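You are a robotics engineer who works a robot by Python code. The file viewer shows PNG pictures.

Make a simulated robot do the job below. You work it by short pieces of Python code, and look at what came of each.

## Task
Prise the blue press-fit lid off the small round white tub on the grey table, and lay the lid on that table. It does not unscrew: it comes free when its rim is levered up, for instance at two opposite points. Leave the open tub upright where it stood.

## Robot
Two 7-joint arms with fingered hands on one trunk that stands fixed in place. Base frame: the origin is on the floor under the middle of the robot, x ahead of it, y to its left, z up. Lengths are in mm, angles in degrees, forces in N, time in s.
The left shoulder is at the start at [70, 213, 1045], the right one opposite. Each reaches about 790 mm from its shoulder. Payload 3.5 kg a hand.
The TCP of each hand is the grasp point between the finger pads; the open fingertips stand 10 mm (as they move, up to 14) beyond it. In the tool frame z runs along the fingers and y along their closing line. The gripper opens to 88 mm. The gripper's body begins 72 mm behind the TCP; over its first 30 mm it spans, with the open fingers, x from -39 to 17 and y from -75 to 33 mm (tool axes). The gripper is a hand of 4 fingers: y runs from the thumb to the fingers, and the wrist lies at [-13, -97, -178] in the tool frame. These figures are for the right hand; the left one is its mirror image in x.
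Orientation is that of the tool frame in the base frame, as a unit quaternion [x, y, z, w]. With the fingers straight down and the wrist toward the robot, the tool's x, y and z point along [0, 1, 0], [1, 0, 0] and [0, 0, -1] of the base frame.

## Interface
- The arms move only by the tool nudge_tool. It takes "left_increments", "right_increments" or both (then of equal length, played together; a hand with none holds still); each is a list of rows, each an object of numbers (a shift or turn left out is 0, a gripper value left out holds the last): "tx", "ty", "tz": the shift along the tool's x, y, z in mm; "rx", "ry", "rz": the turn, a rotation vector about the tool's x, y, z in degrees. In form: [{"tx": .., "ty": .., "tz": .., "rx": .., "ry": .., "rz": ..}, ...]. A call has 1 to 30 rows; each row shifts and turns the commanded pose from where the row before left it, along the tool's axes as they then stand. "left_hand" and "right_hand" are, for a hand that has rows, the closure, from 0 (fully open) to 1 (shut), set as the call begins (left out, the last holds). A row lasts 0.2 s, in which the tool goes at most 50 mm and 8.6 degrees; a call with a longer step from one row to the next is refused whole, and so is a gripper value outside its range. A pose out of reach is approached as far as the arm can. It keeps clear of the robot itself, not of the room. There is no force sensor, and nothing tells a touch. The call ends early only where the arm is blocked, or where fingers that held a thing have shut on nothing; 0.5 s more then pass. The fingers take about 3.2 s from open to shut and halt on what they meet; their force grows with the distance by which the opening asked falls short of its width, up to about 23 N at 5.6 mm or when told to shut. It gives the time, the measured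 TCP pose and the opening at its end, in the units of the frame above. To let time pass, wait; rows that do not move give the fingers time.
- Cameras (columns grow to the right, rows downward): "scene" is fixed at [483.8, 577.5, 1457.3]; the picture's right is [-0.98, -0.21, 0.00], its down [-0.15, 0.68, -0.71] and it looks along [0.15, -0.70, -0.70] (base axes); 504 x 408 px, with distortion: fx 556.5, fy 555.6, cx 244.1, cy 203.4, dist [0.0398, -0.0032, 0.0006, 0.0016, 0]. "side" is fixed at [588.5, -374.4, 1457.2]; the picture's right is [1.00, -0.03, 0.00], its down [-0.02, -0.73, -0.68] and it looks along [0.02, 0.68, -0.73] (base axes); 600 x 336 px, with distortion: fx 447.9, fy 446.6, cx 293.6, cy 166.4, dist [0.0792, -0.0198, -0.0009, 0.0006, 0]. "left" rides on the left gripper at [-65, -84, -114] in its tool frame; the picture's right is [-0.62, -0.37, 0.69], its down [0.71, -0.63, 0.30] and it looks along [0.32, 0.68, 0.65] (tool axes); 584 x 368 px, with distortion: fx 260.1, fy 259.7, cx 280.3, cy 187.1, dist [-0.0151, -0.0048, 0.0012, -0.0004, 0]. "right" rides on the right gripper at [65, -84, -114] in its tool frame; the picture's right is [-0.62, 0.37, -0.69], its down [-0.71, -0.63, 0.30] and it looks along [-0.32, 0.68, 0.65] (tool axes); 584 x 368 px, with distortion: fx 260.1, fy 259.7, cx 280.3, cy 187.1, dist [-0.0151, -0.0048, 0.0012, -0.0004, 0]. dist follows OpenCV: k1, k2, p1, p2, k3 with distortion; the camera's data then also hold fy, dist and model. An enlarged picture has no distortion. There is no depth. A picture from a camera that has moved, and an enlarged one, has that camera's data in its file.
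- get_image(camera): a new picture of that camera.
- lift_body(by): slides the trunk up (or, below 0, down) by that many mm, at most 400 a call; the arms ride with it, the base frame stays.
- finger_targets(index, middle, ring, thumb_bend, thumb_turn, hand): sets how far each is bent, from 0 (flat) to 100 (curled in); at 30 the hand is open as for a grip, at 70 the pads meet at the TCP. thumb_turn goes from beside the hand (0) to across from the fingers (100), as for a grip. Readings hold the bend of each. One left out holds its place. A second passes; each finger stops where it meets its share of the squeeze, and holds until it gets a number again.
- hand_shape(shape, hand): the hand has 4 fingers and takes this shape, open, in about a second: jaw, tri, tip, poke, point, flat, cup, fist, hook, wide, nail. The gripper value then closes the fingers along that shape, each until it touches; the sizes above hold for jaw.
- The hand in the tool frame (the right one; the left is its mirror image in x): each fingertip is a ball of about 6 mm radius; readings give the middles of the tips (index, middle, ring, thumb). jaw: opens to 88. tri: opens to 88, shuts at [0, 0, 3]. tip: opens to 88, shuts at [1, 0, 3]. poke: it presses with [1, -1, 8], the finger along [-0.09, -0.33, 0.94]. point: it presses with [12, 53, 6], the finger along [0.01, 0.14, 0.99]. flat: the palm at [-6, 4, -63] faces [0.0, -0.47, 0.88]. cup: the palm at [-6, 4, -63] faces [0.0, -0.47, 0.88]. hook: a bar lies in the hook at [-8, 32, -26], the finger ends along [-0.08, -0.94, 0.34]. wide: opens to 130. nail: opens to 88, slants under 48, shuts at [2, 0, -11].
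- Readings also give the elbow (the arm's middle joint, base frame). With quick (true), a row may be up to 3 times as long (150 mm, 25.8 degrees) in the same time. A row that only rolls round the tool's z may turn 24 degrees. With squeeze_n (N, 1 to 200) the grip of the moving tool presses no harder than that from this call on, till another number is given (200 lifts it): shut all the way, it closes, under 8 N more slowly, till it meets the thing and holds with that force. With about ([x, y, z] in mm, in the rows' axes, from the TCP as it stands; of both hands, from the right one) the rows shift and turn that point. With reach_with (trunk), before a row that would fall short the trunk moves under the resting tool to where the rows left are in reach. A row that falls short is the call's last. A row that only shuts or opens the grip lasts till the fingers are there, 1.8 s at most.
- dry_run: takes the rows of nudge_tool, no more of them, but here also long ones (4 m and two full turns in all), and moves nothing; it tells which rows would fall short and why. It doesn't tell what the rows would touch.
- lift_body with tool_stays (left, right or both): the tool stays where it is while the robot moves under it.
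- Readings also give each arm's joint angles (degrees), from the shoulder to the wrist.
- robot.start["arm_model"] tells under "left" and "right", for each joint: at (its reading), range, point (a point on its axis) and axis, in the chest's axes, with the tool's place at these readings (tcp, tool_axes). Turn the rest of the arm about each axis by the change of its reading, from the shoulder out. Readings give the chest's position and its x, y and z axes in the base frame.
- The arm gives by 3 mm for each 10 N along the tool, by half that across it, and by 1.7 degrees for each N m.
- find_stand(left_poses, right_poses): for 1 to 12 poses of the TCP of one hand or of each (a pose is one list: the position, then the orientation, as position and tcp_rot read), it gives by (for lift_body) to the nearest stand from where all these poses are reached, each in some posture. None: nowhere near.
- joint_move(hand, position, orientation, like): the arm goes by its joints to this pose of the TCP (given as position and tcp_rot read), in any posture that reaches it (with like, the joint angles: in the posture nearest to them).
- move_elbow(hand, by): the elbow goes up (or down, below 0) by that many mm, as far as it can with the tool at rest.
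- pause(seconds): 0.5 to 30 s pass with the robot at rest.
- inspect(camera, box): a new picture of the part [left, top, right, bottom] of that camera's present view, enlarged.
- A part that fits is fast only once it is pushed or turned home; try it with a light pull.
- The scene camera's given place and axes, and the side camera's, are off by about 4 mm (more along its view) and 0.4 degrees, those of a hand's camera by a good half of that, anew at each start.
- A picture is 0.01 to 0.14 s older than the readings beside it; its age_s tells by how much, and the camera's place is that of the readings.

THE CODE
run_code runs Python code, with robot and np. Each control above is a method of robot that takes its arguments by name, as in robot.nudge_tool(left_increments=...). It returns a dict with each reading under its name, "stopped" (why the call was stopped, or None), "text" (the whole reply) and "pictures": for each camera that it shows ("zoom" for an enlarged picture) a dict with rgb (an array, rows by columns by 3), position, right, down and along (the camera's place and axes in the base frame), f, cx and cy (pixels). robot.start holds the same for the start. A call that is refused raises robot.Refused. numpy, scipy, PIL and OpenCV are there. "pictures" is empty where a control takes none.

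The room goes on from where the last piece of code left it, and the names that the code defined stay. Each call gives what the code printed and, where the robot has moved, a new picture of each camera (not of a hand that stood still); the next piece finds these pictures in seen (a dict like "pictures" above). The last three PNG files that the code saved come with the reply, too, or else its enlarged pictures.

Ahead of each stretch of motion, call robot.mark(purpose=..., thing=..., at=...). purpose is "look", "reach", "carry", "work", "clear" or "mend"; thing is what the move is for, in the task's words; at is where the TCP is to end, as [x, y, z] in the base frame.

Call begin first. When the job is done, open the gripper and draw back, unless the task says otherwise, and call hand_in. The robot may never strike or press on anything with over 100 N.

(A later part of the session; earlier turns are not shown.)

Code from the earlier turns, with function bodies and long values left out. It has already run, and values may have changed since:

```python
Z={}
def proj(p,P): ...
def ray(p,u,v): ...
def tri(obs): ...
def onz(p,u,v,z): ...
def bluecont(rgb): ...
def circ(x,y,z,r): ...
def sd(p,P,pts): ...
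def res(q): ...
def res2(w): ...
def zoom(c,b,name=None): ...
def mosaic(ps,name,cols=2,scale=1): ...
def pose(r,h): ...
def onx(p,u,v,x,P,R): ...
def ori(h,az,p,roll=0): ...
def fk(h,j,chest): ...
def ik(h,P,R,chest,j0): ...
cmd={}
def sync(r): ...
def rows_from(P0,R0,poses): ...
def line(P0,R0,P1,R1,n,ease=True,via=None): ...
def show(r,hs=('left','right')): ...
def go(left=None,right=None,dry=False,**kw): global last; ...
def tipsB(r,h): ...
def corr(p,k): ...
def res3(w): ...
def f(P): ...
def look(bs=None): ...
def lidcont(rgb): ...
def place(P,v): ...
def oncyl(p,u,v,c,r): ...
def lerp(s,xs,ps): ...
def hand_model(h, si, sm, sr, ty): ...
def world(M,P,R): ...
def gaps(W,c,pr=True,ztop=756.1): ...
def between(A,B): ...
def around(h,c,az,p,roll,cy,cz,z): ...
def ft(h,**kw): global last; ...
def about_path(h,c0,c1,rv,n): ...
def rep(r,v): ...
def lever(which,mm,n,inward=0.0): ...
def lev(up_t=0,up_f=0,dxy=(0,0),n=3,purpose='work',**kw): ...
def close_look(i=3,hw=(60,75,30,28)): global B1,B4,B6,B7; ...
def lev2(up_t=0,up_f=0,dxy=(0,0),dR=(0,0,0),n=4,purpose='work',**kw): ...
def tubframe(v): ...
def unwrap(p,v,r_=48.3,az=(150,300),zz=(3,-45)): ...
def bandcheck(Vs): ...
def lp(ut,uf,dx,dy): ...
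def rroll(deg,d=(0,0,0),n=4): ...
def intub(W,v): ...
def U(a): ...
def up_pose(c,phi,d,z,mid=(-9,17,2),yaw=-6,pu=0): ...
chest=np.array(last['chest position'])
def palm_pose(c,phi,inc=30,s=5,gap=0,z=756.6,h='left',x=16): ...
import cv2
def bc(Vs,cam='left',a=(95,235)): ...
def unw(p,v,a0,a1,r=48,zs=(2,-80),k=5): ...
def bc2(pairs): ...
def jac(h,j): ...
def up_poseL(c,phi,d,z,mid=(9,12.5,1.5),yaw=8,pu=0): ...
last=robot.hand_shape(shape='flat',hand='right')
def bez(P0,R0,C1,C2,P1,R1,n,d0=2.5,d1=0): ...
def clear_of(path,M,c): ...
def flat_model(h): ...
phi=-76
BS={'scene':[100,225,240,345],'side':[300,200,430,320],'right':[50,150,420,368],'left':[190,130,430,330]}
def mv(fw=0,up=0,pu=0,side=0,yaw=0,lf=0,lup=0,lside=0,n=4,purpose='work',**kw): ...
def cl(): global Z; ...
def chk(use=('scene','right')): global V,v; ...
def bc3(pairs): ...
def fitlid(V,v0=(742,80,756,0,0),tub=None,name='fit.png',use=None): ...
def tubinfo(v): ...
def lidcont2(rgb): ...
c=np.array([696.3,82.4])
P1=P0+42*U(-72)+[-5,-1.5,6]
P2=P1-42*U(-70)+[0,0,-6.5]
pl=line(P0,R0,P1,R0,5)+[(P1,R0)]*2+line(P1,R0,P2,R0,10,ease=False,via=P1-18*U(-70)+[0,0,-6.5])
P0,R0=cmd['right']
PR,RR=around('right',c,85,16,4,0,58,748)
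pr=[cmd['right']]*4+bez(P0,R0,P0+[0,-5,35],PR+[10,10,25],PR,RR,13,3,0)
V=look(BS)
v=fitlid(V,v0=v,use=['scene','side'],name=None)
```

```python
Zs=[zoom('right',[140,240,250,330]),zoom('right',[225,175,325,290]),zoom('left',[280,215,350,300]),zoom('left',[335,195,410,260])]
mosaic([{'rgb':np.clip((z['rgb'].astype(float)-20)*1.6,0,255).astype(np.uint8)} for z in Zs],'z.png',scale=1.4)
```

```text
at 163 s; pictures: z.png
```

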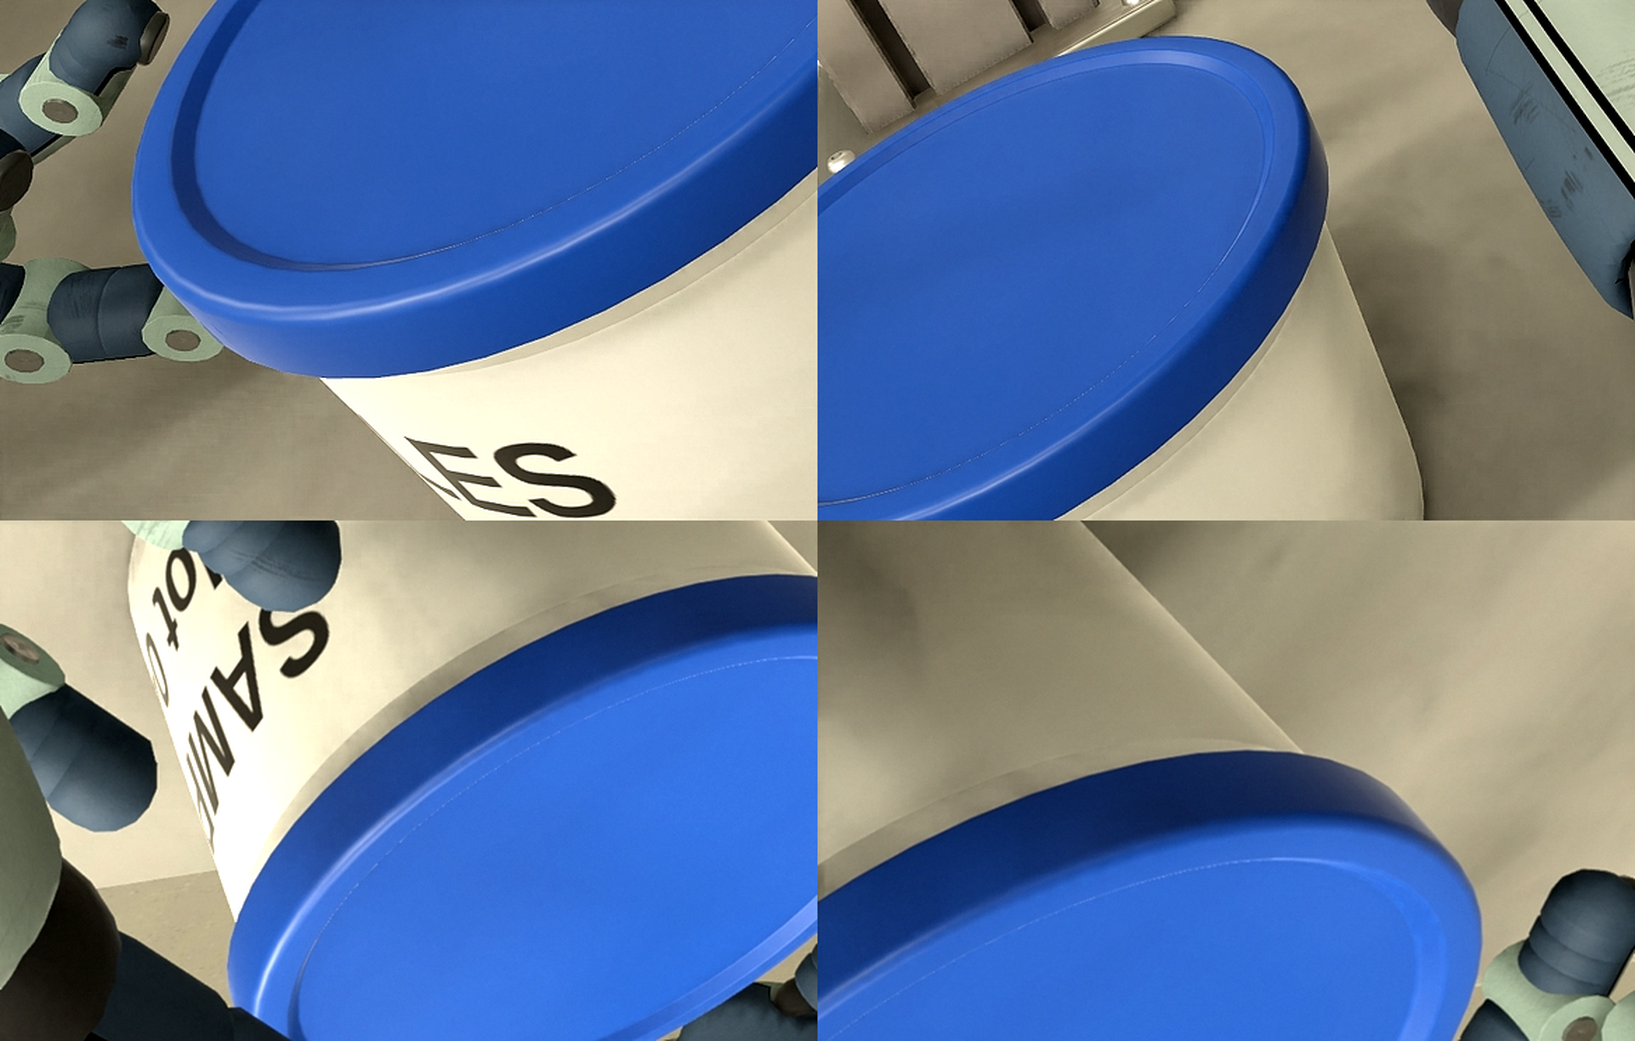

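```python
c=np.array([697.6,61.6]);phi=-78
PR,RR=around('right',c,93,14,6,3,-3,716)
gaps(world(hand_model('right',.75,.3,.3,-55),PR,RR),c,ztop=756.6)
print(PR,ik('right',PR+[0,15,0],RR,chest,np.array(last['right_joint angles']))[0].round())
PL,RL=up_pose(c,phi,35,745,mid=(9,13.5,4),yaw=4.5,pu=11)
print(PL,ik('left',PL,RL,chest,np.array(last['left_joint angles']))[0].round())
prr=line(*cmd['right'],PR,RR,8,via=[693,28,714])
print(clear_of(prr,hand_model('right',1,1,1,-70),c).T.round(1))
```

```text
index   tub   0.5 az  314 z  738 | lid   1.5 az  300 elev   50 | table  43.6
middle  tub   0.8 az    3 z  713 | lid  17.9 az  300 elev   61 | table  27.3
ring    tub   3.0 az  354 z  701 | lid  35.1 az  301 elev   69 | table  14.5
thumb   tub  -0.4 az  209 z  718 | lid  18.1 az  226 elev   79 | table  24.3
thenar  tub  -0.5 az  226 z  722 | lid  10.4 az  241 elev   59 | table  33.0
palm    tub   6.6 az  275 z  718 | lid  20.4 az  275 elev   65 | table  14.2
flange  tub  59.2 az  245 z  728 | lid  56.9 az  245 elev   12 | table  12.3
cam     tub  85.5 az  234 z  781 | lid  79.3 az  233 elev  -17 | table  70.5
[694.45  64.44 716.  ] [ 85.  13.  69.  50. -15. -15.  -5.]
[697.11 104.63 757.49] [ 98.  24.  45.  40. -30. -57. 116.]
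[[23.4 22.  20.1 18.9 16.3 10.   4.1 -0.5]
 [42.7 35.6 28.4 22.3 17.5 14.3 12.7 12.3]]
at 163 s; pictures: none, as the robot has not moved
```

```python
PR,RR=around('right',c,93,14,6,2.5,-2,715.5)
robot.mark(purpose='reach',thing='white tub',at=PR.tolist())
ft('left',index=27,middle=62,ring=27)
last=robot.hand_shape(shape='wide',hand='right');show(last)
tl=np.array(last['left_fingertips']);yw=np.degrees(np.arctan2(tl[0,2]-tl[2,2],28));print('yaw',yw)
Cm=(tl[0]+tl[2])/2;pu0=np.degrees(np.arctan2(4.3+tl[1,2]-Cm[2],Cm[1]-tl[1,1]));print('pitch',pu0)
PL,RL=up_pose(c,phi,56,737,mid=tl[1],yaw=4.5,pu=12)
go(line(*cmd['left'],PL,RL,8),line(*cmd['right'],PR,RR,8,via=[693,28,714]))
BS={'scene':[115,225,255,345],'side':[280,200,410,320],'right':[100,100,400,368],'left':[190,130,430,330]}
def cl():
    global Z
    Z=[zoom('left',[235,175,335,275]),zoom('right',[70,190,220,350])]
    mosaic(Z,'close.png',scale=1.3)
chk(('scene','side'))
```

```text
t 164.0 stopped None
left [689.  151.7 754. ] err [-0.05  0.85  0.93] [ 0.35 -0.01 -0.04] w 101.2 bend [29.0, 61.0, 35.0, 0.0, 100.0] j [111.2, 25.5, 28.9, 48.2, -26.1, -57.4, 117.4]
  tips tool [[-4.8, 51.0, 2.4], [9.3, 16.2, 3.2], [23.0, 43.2, 2.6], [0.7, -65.7, -7.7]]
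  tips base [[693.6, 153.9, 703.0], [681.0, 146.6, 737.6], [667.5, 144.2, 710.6], [686.7, 155.0, 820.0]]
right [690.6  23.8 748.3] err [-0.64 -0.82  0.3 ] [ 0.19  0.27 -0.03] w 80.6 bend [1.0, 0.0, 0.0, 70.0, 0.0] j [94.9, 25.5, 67.0, 71.1, -8.6, -1.6, -2.2]
  tips tool [[10.4, 79.8, -21.6], [-9.6, 88.5, -15.9], [-26.8, 81.8, -20.6], [34.4, 47.5, -38.6]]
  tips base [[767.3, -1.0, 769.3], [777.3, -1.8, 749.1], [770.8, -10.5, 733.5], [732.6, -7.8, 794.9]]
t 164.9 stopped None
left [689.  151.8 754. ] err [-0.05  0.95  0.93] [ 0.35 -0.01 -0.04] w 101.6 bend [28.0, 62.0, 27.0, 0.0, 100.0] j [111.2, 25.5, 28.9, 48.2, -26.1, -57.4, 117.4]
  tips tool [[-4.8, 51.0, 2.4], [9.1, 15.1, 2.8], [23.4, 54.6, -0.5], [0.7, -65.7, -7.7]]
  tips base [[693.6, 154.0, 703.0], [681.1, 147.1, 738.7], [666.0, 147.8, 699.4], [686.7, 155.1, 820.0]]
right [690.6  23.8 748.3] err [-0.64 -0.82  0.3 ] [ 0.07  0.16 -0.02] w 108.9 bend [13.0, 15.0, 11.0, 4.0, 77.0] j [94.9, 25.5, 66.9, 71.1, -8.6, -1.6, -2.2]
  tips tool [[5.2, 70.8, -11.7], [-9.0, 70.9, -11.7], [-24.1, 71.7, -13.7], [10.7, -60.9, -6.3]]
  tips base [[759.6, 7.9, 761.2], [760.2, 3.9, 747.6], [761.4, -2.3, 733.7], [629.0, 26.1, 756.2]]
yaw 5.913122444248084
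pitch 9.265048945776467
t 167.0 stopped None
left [693.6 125.9 752.6] err [0.59 1.3  1.41] [0.35 0.02 0.34] w 102.7 bend [28.0, 62.0, 27.0, 0.0, 100.0] j [99.1, 27.7, 44.5, 43.2, -31.4, -56.8, 115.4]
  tips tool [[-5.0, 51.8, 0.8], [9.1, 15.1, 2.8], [23.4, 54.6, -0.5], [0.7, -65.7, -7.7]]
  tips base [[701.7, 116.6, 702.0], [686.6, 117.7, 738.4], [674.3, 109.0, 699.0], [686.8, 145.6, 815.4]]
right [694.6  61.4 715.6] err [-0.4  -2.07  0.1 ] [0.02 0.15 0.15] w 129.7 bend [13.0, 15.0, 12.0, 0.0, 100.0] j [86.9, 15.7, 67.5, 53.6, -16.1, -15.0, -3.8]
  tips tool [[4.8, 70.0, -12.6], [-9.0, 70.9, -11.7], [-22.8, 70.8, -14.3], [-0.3, -71.3, -13.6]]
  tips base [[764.0, 54.1, 730.4], [766.4, 51.8, 717.0], [767.9, 46.0, 704.2], [624.2, 44.2, 711.3]]
lid [697.11  61.84 756.96  -0.47   0.89] med res 0.45 [79, 90]
right tub frame [(67.4, 354, -26.2), (70.2, 352, -39.6), (72.8, 348, -52.4), (74.6, 193, -46.3)]
left tub frame [(55.4, 85, -54.4), (57.0, 101, -18.2), (52.7, 115, -57.7), (84.0, 97, 59.0)]
at 167 s; pictures: scene, right, left, side, look.png, close.png
```

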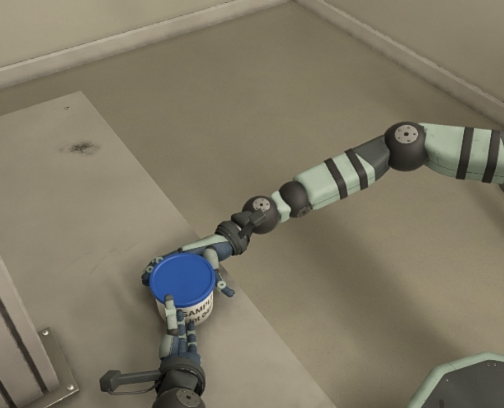

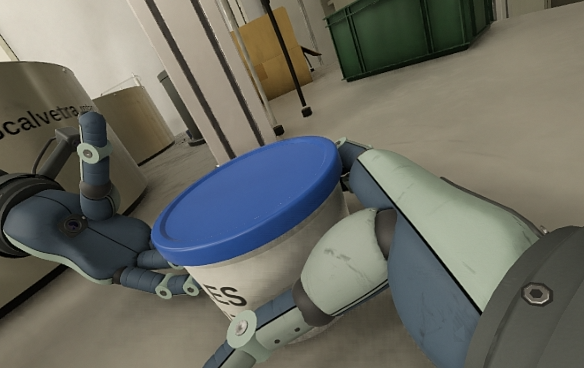

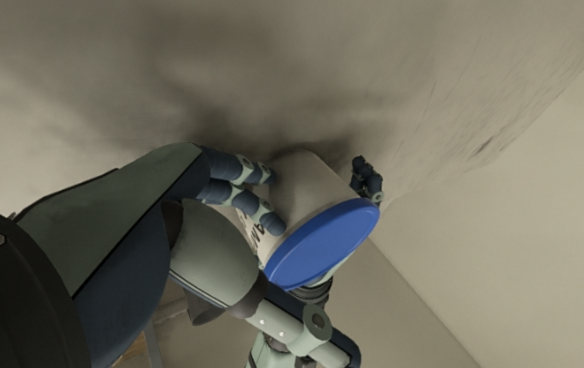

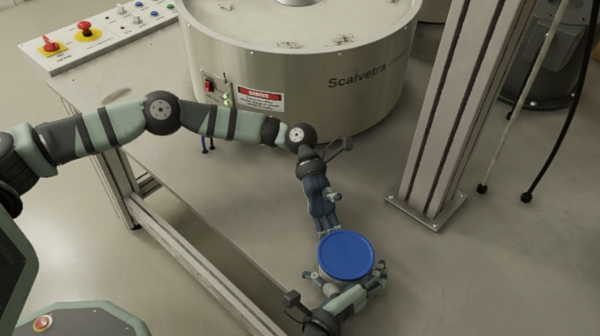

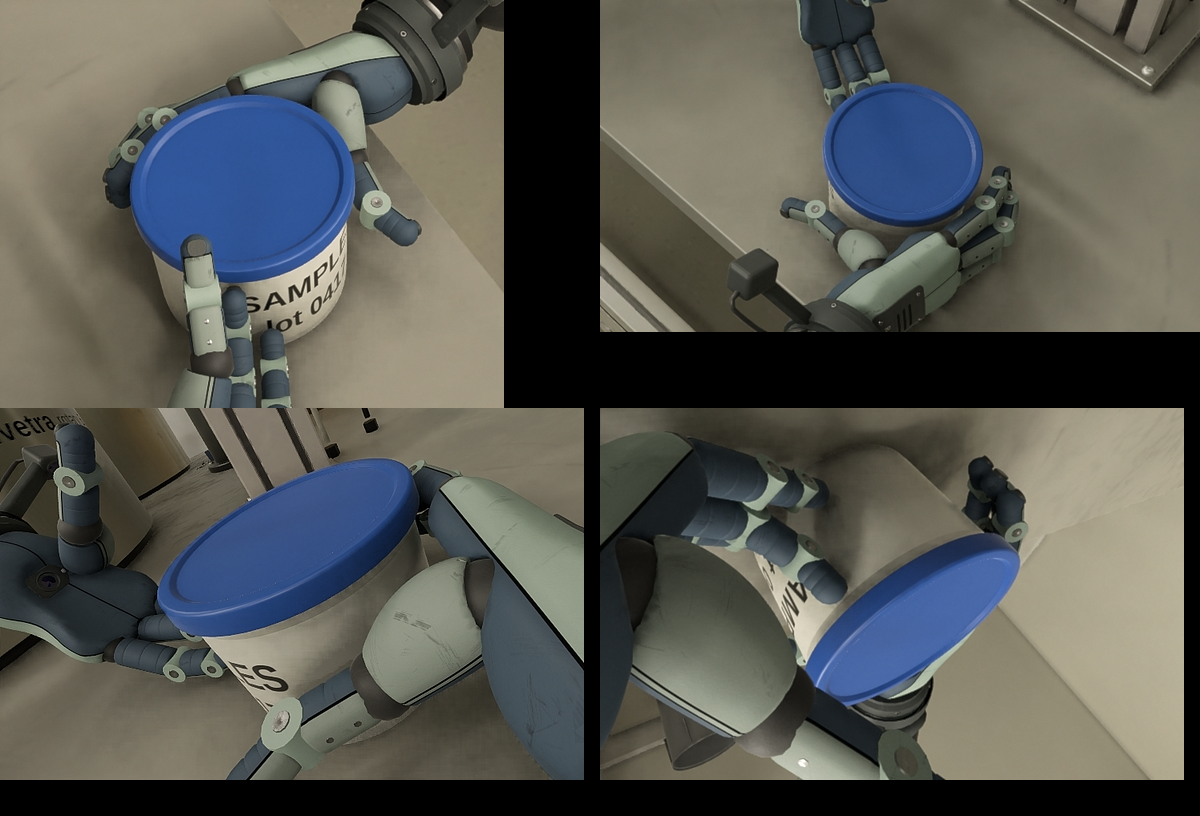

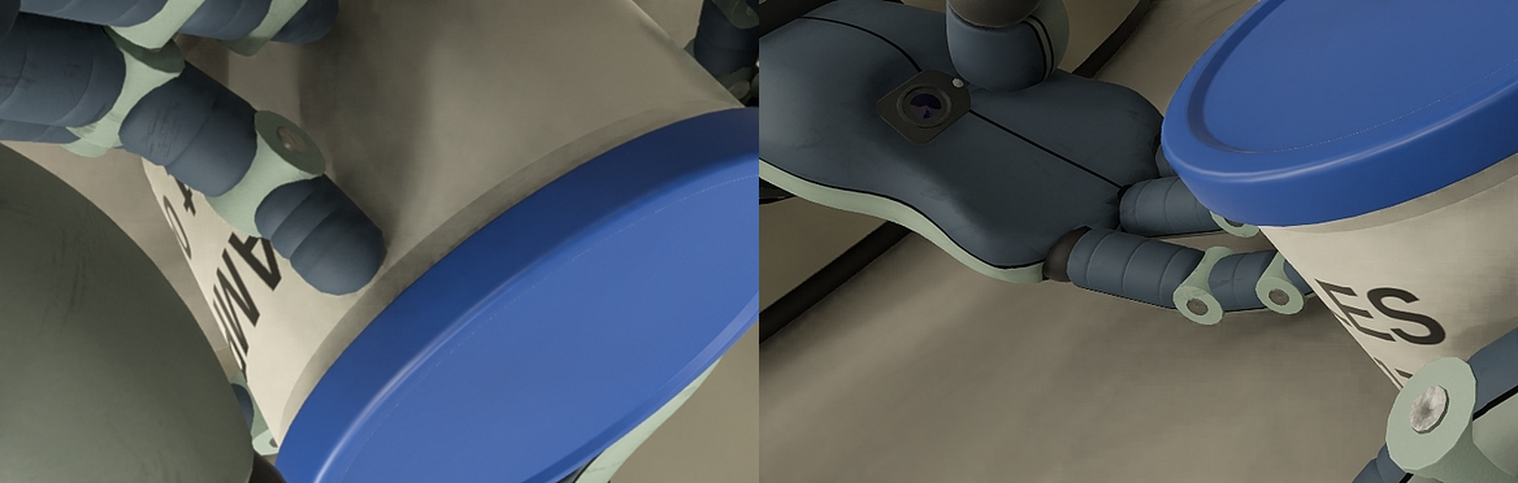

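```python
mv(fw=11,up=0,side=1.5,pu=-2,yaw=-3,lf=13,lup=-0.5,n=7,right_hand=1,squeeze_n=200)
chk(('scene','side'));V_h4=V;Z_h4=Z
```

```text
t 168.9 stopped None
left [695.3 119.4 753.9] err [0.46 7.98 2.35] [0.41 0.14 0.28] w 103.0 bend [27.0, 63.0, 27.0, 0.0, 100.0] j [96.4, 24.3, 48.3, 34.8, -29.0, -64.8, 114.0]
  tips tool [[-4.9, 52.6, 1.3], [7.4, 14.1, 3.2], [23.4, 54.6, -0.5], [0.7, -65.7, -7.7]]
  tips base [[702.5, 110.8, 702.3], [689.4, 112.3, 740.5], [674.7, 105.5, 699.9], [690.1, 137.2, 817.4]]
right [696.6  65.5 715.5] err [  4.3  -10.68   0.5 ] [ 0.31  0.39 -0.79] w 109.5 bend [20.0, 29.0, 30.0, 0.0, 100.0] j [86.7, 14.9, 67.6, 53.3, -16.0, -13.7, -3.5]
  tips tool [[3.7, 64.6, -7.3], [-8.5, 51.1, 3.3], [-23.3, 51.3, 0.5], [-0.7, -65.5, -7.1]]
  tips base [[760.6, 61.7, 727.1], [748.3, 68.7, 711.5], [750.0, 62.5, 697.9], [631.6, 56.0, 710.1]]
lid [697.45  58.06 757.46   0.96   0.65] med res 0.32 [91, 77]
right tub frame [(63.3, 3, -30.2), (51.9, 11, -46.0), (52.9, 4, -59.5), (65.8, 183, -47.5)]
left tub frame [(52.1, 84, -56.1), (54.5, 98, -17.9), (51.7, 116, -58.4), (80.5, 95, 58.6)]
at 169 s; pictures: scene, right, left, side, look.png, close.png
```

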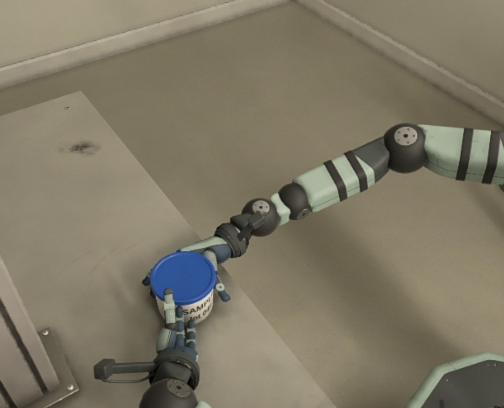

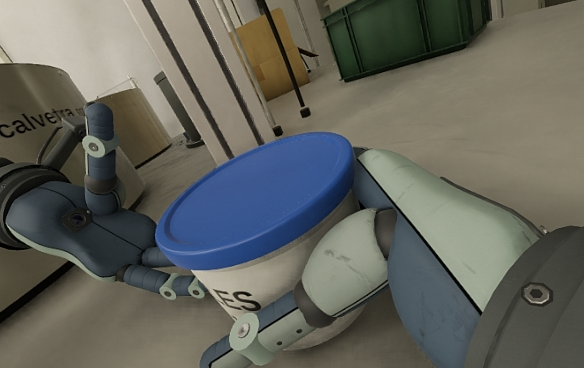

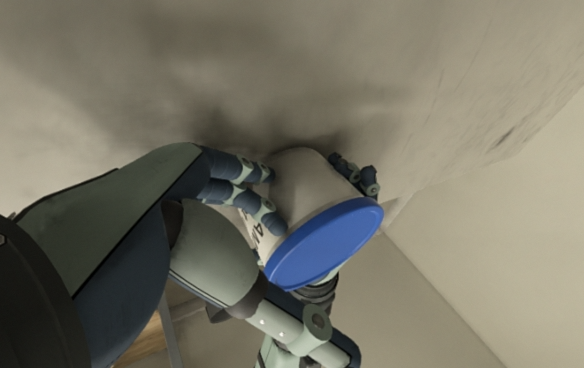

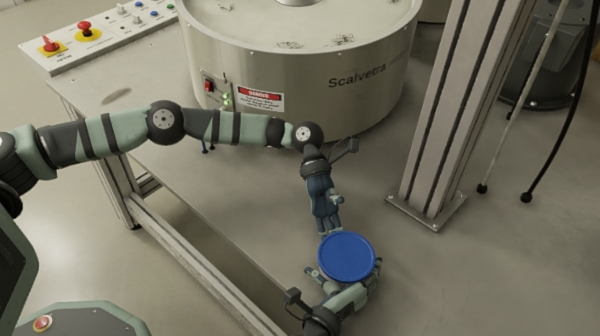

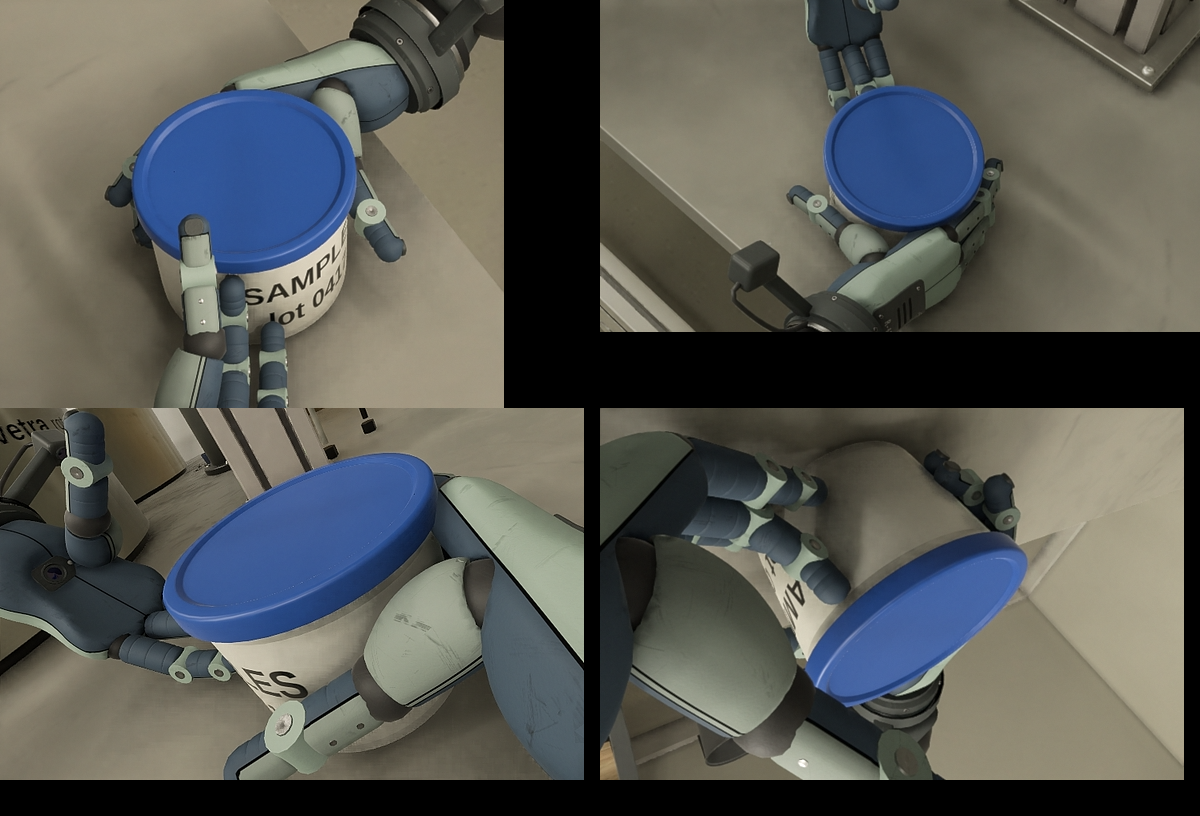

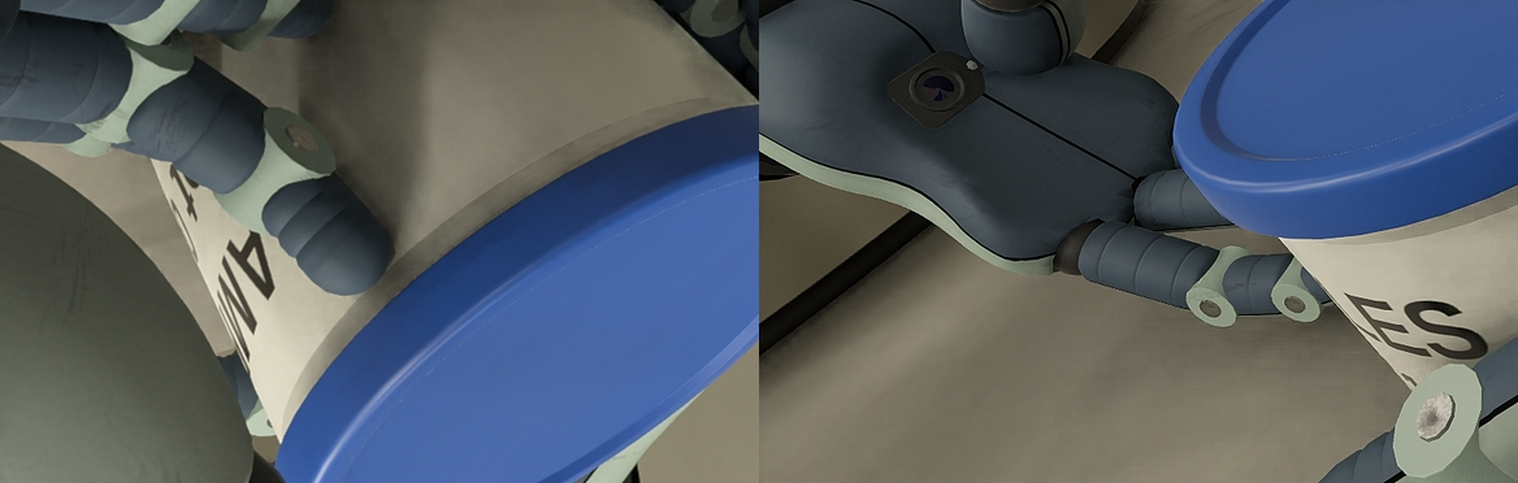

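```python
chk(('scene','side'))
```

```text
lid [697.47  58.09 757.39   1.03   0.69] med res 0.3 [93, 77]
right tub frame [(63.3, 3, -30.1), (51.9, 11, -45.9), (52.9, 4, -59.4), (65.8, 183, -47.5)]
left tub frame [(52.0, 84, -56.1), (54.5, 98, -17.9), (51.6, 116, -58.4), (80.5, 95, 58.6)]
at 169 s; pictures: look.png, close.png
```

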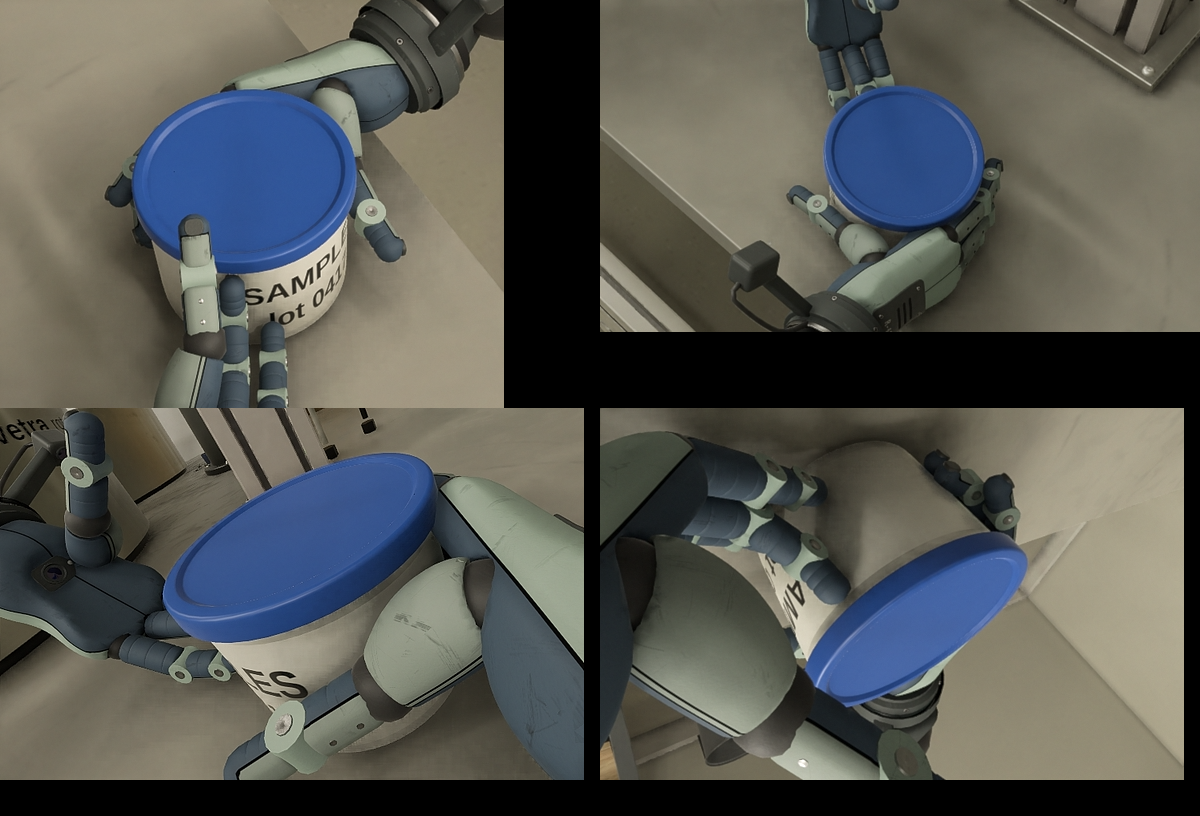

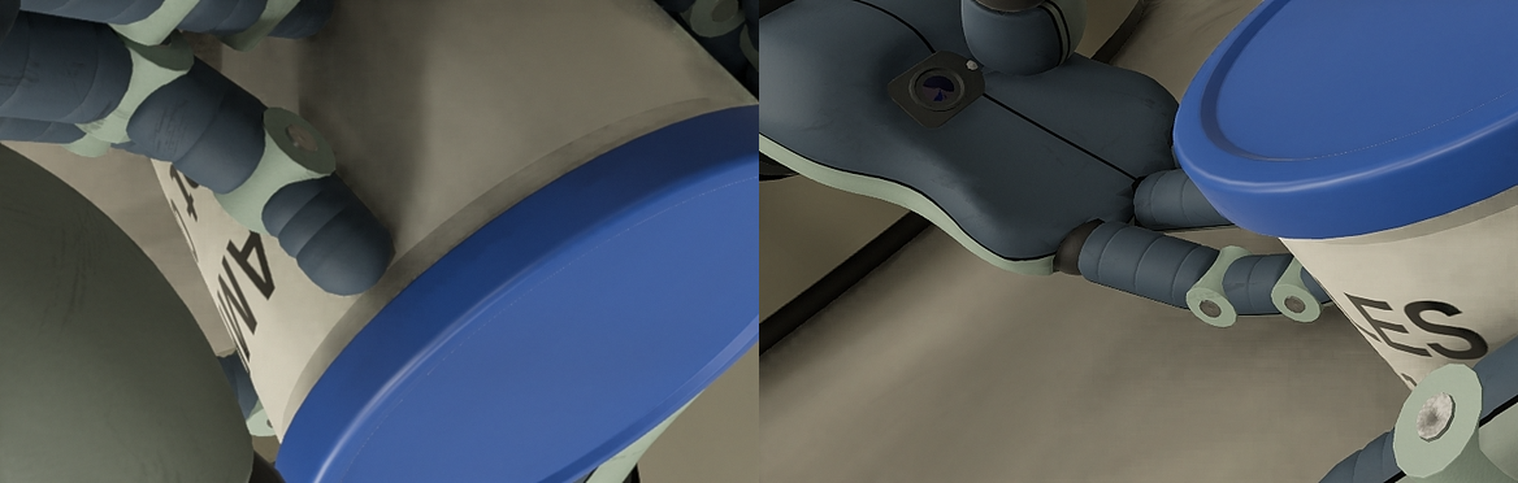

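```python
r=mv(fw=5,lf=9,pu=-2,n=5)
chk(('scene','side'))
print({k:last[k] for k in last if k not in('text','pictures')})
```

```text
t 170.4 stopped None
left [697.8 118.2 751.5] err [ 1.53 13.48 -0.36] [1.07 0.44 0.33] w 102.0 bend [28.0, 69.0, 27.0, 0.0, 100.0] j [97.8, 23.2, 46.1, 34.4, -27.6, -65.0, 114.2]
  tips tool [[-6.3, 50.9, 0.6], [9.4, 11.3, -1.0], [22.4, 54.4, -1.7], [0.7, -65.7, -7.7]]
  tips base [[705.5, 113.2, 701.0], [688.8, 115.6, 740.2], [677.2, 108.2, 697.3], [693.4, 133.1, 815.8]]
right [696.4  71.  716.5] err [  5.98 -13.99   1.5 ] [ 0.37  0.08 -0.92] w 107.7 bend [23.0, 30.0, 29.0, 0.0, 100.0] j [86.8, 14.5, 67.6, 53.5, -16.0, -12.9, -3.5]
  tips tool [[4.9, 60.7, -5.5], [-8.5, 51.1, 3.3], [-23.0, 52.8, 0.1], [-1.7, -61.0, -5.6]]
  tips base [[756.3, 68.9, 728.8], [748.1, 74.0, 712.8], [751.4, 67.6, 699.7], [636.0, 63.0, 709.9]]
lid [695.51  61.77 758.52   0.62  -1.54] med res 0.39 [88, 75]
right tub frame [(60.0, 7, -31.9), (52.2, 13, -47.7), (54.0, 6, -60.8), (61.2, 179, -46.5)]
left tub frame [(51.4, 81, -58.4), (54.1, 98, -18.7), (50.1, 114, -61.0), (71.9, 90, 56.6)]
{'stopped': None, 't': 170.4, 'left_position': [697.8, 118.2, 751.5], 'left_tcp_rot': [0.08, -0.659, 0.743, -0.09], 'left_gripper_width': 102.0, 'left_shape': 'fingers', 'left_bend': [28.0, 69.0, 27.0, 0.0, 100.0], 'left_fingertips': [[-6.3, 50.9, 0.6], [9.4, 11.3, -1.0], [22.4, 54.4, -1.7], [0.7, -65.7, -7.7]], 'left_joint angles': [97.8, 23.2, 46.1, 34.4, -27.6, -65.0, 114.2], 'left_elbow': [347.7, 311.5, 863.7], 'right_position': [696.4, 71.0, 716.5], 'right_tcp_rot': [0.522, 0.587, 0.458, -0.416], 'right_gripper_width': 107.7, 'right_shape': 'wide', 'right_bend': [23.0, 30.0, 29.0, 0.0, 100.0], 'right_fingertips': [[4.9, 60.7, -5.5], [-8.5, 51.1, 3.3], [-23.0, 52.8, 0.1], [-1.7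, -61.0, -5.6]], 'right_joint angles': [86.8, 14.5, 67.6, 53.5, -16.0, -12.9, -3.5], 'right_elbow': [360.5, -259.3, 818.4], "left joints allow a turn about the tool's z of": [120.0, -10.0], "right joints allow a turn about the tool's z of": [70.0, -30.0], 'trunk travel left (down, up)': [-408.0, 432.0], 'chest position': [2.4, 0.7, 844.7], 'chest axes': [[1.0, 0.0, -0.0046], [0.0, 1.0, -0.0006], [0.0046, 0.0006, 1.0]]}
at 170 s; pictures: scene, right, side, look.png, close.png
```

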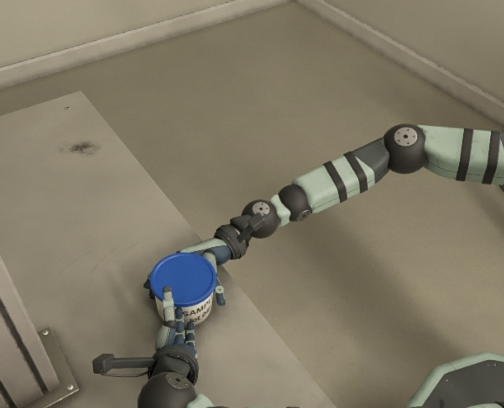

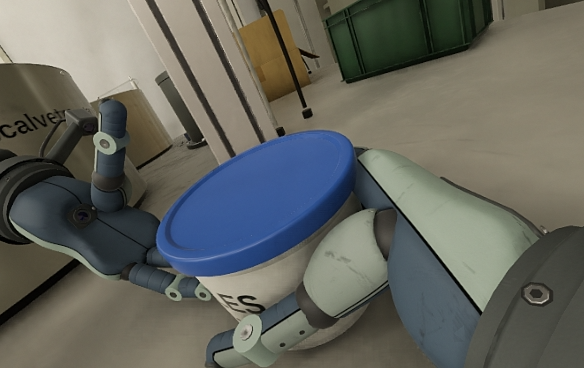

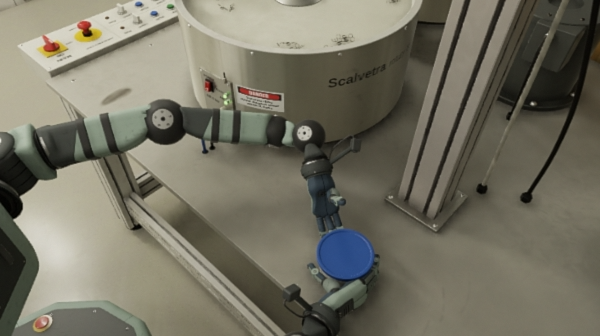

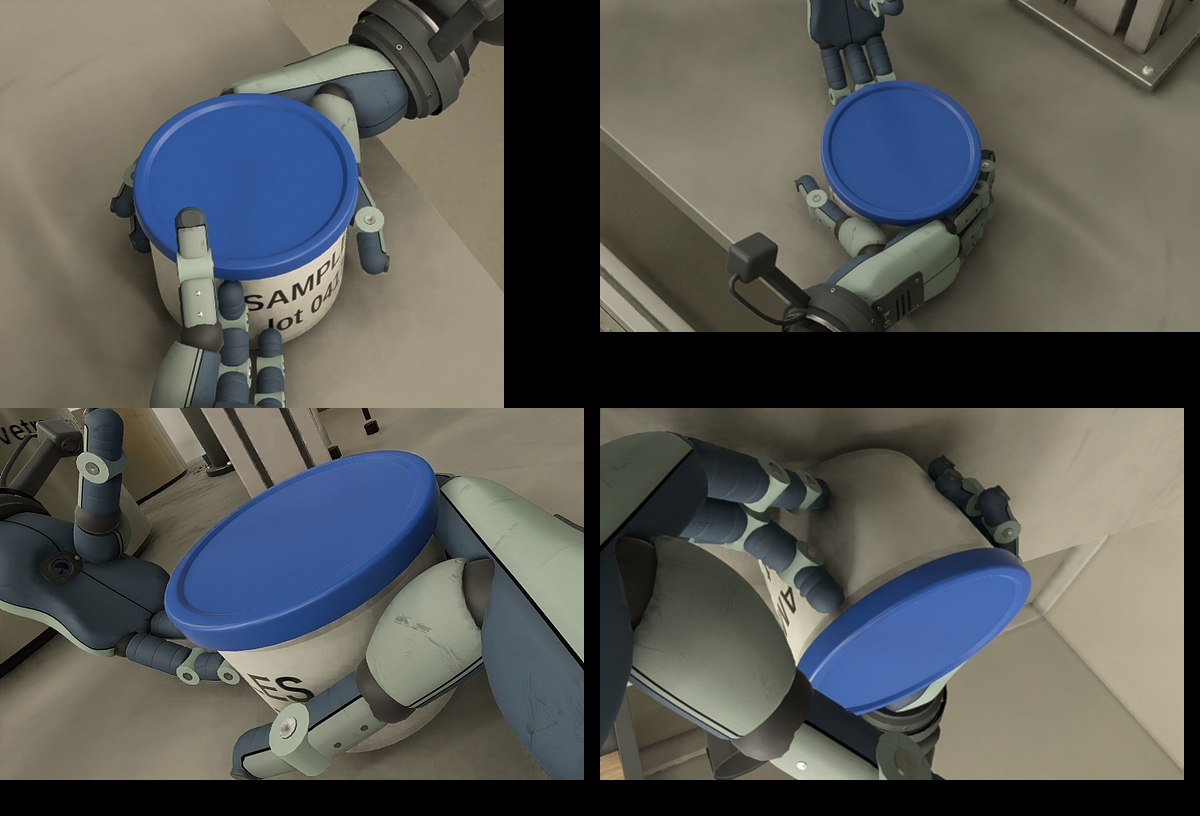

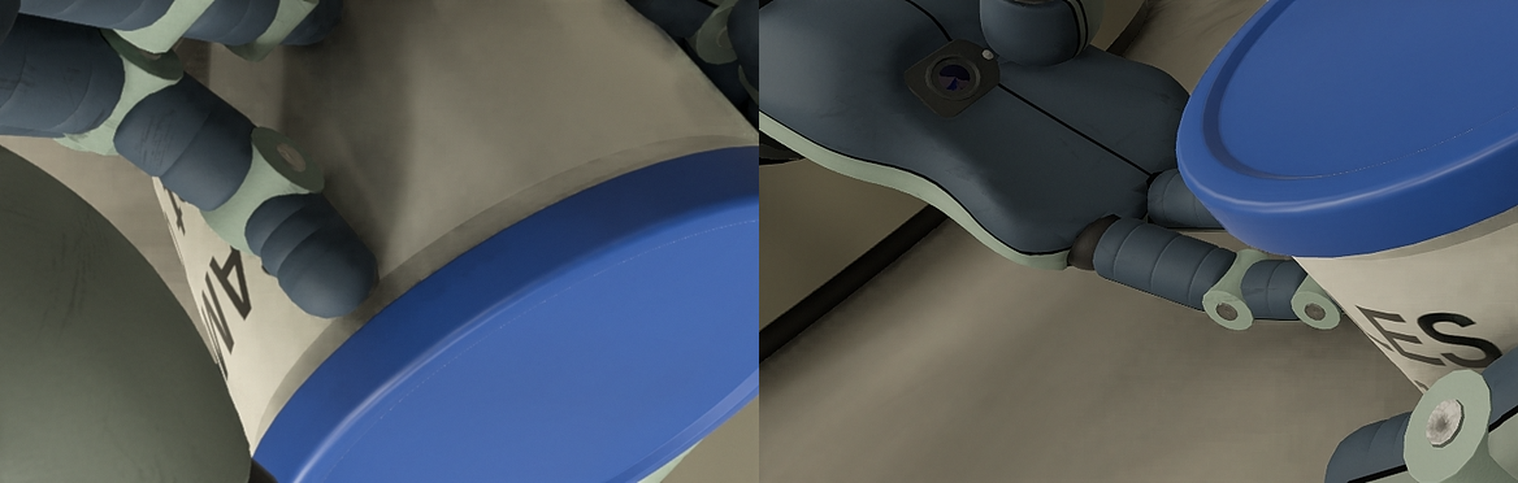

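```python
robot.mark(purpose='work',thing='rim of the blue lid',at=pose(last,'left')[0].tolist())
r=ft('left',middle=70)
chk(('scene','side'))
```

```text
t 171.7 stopped None
left [697.1 116.7 751.2] err [ 0.83 11.98 -0.66] [1.39 0.55 0.25] w 104.5 bend [25.0, 74.0, 27.0, 0.0, 100.0] j [98.0, 23.0, 45.6, 34.6, -27.5, -64.9, 114.3]
  tips tool [[-5.4, 53.5, 0.4], [8.8, -3.0, -1.6], [27.1, 52.6, -0.4], [0.7, -65.7, -7.7]]
  tips base [[703.8, 111.7, 698.1], [688.1, 116.5, 754.0], [672.1, 104.8, 698.9], [692.9, 131.2, 815.6]]
right [695.7  72.4 718.2] err [  5.28 -12.59   3.2 ] [ 0.08 -0.09 -0.86] w 108.1 bend [22.0, 29.0, 29.0, 0.0, 100.0] j [87.1, 14.3, 67.5, 53.6, -15.8, -12.7, -3.6]
  tips tool [[4.9, 60.7, -5.5], [-9.3, 51.0, 1.5], [-23.0, 52.8, 0.1], [-1.7, -61.0, -5.6]]
  tips base [[755.5, 70.5, 730.7], [747.4, 73.5, 714.3], [750.7, 69.0, 701.6], [635.3, 64.3, 711.4]]
lid [694.47  63.6  764.56   5.06  -2.13] med res 0.39 [90, 77]
right tub frame [(59.5, 4, -37.1), (50.8, 6, -53.3), (53.3, 360, -65.7), (61.6, 184, -50.2)]
left tub frame [(42.5, 82, -70.8), (52.2, 98, -14.9), (43.6, 126, -67.9), (71.9, 90, 44.9)]
at 172 s; pictures: scene, side, look.png, close.png
```

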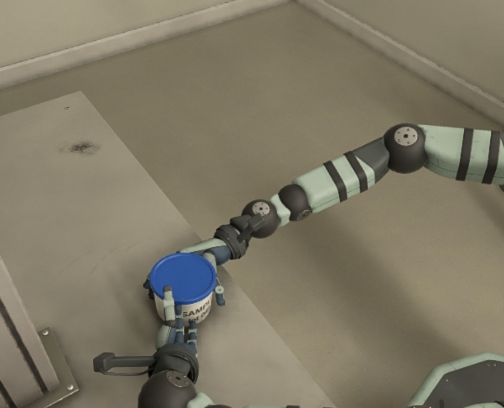

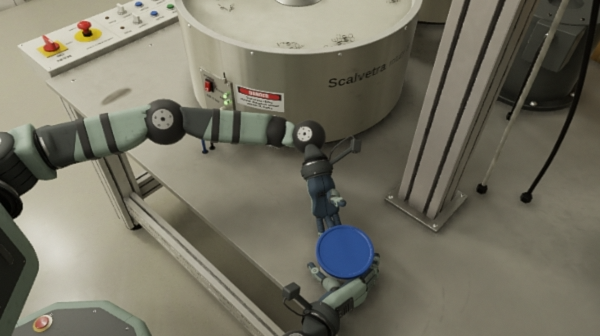

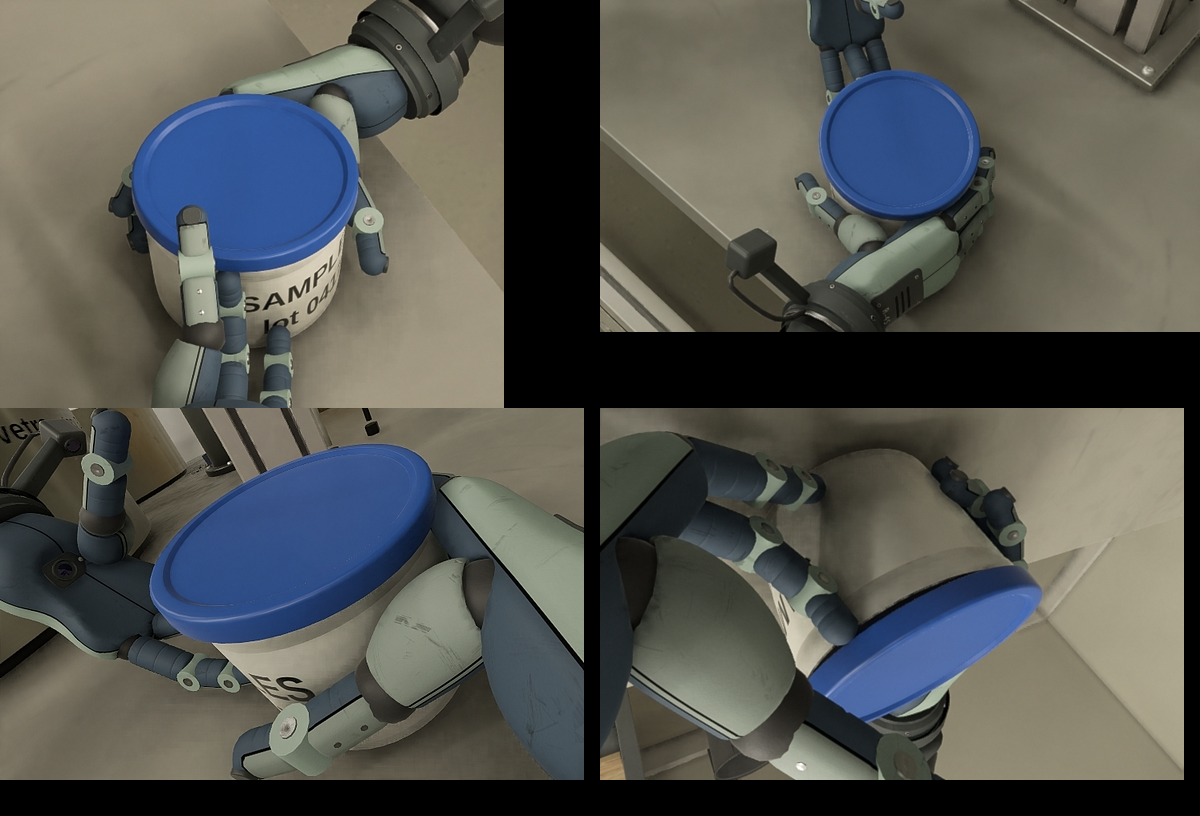

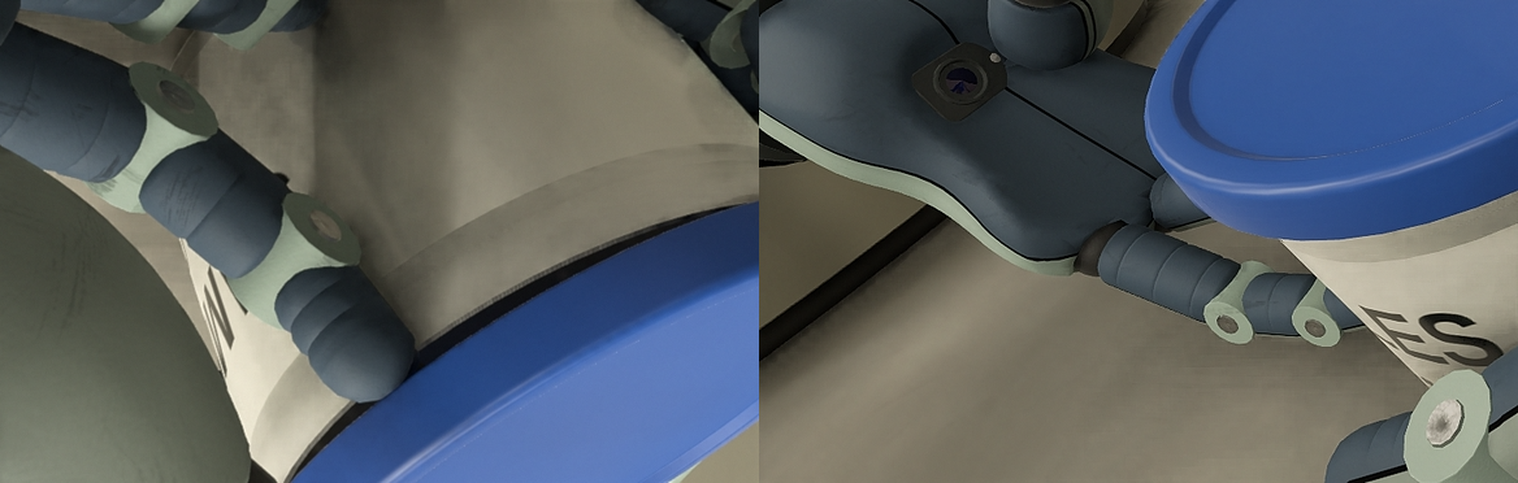

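```python
A=[zoom('right',[270,120,400,250]),zoom('left',[230,150,410,310]),zoom('scene',[140,240,230,330]),zoom('side',[305,200,390,300])]
mosaic(A,'a.png',scale=1.4)
```

```text
at 172 s; pictures: a.png
```

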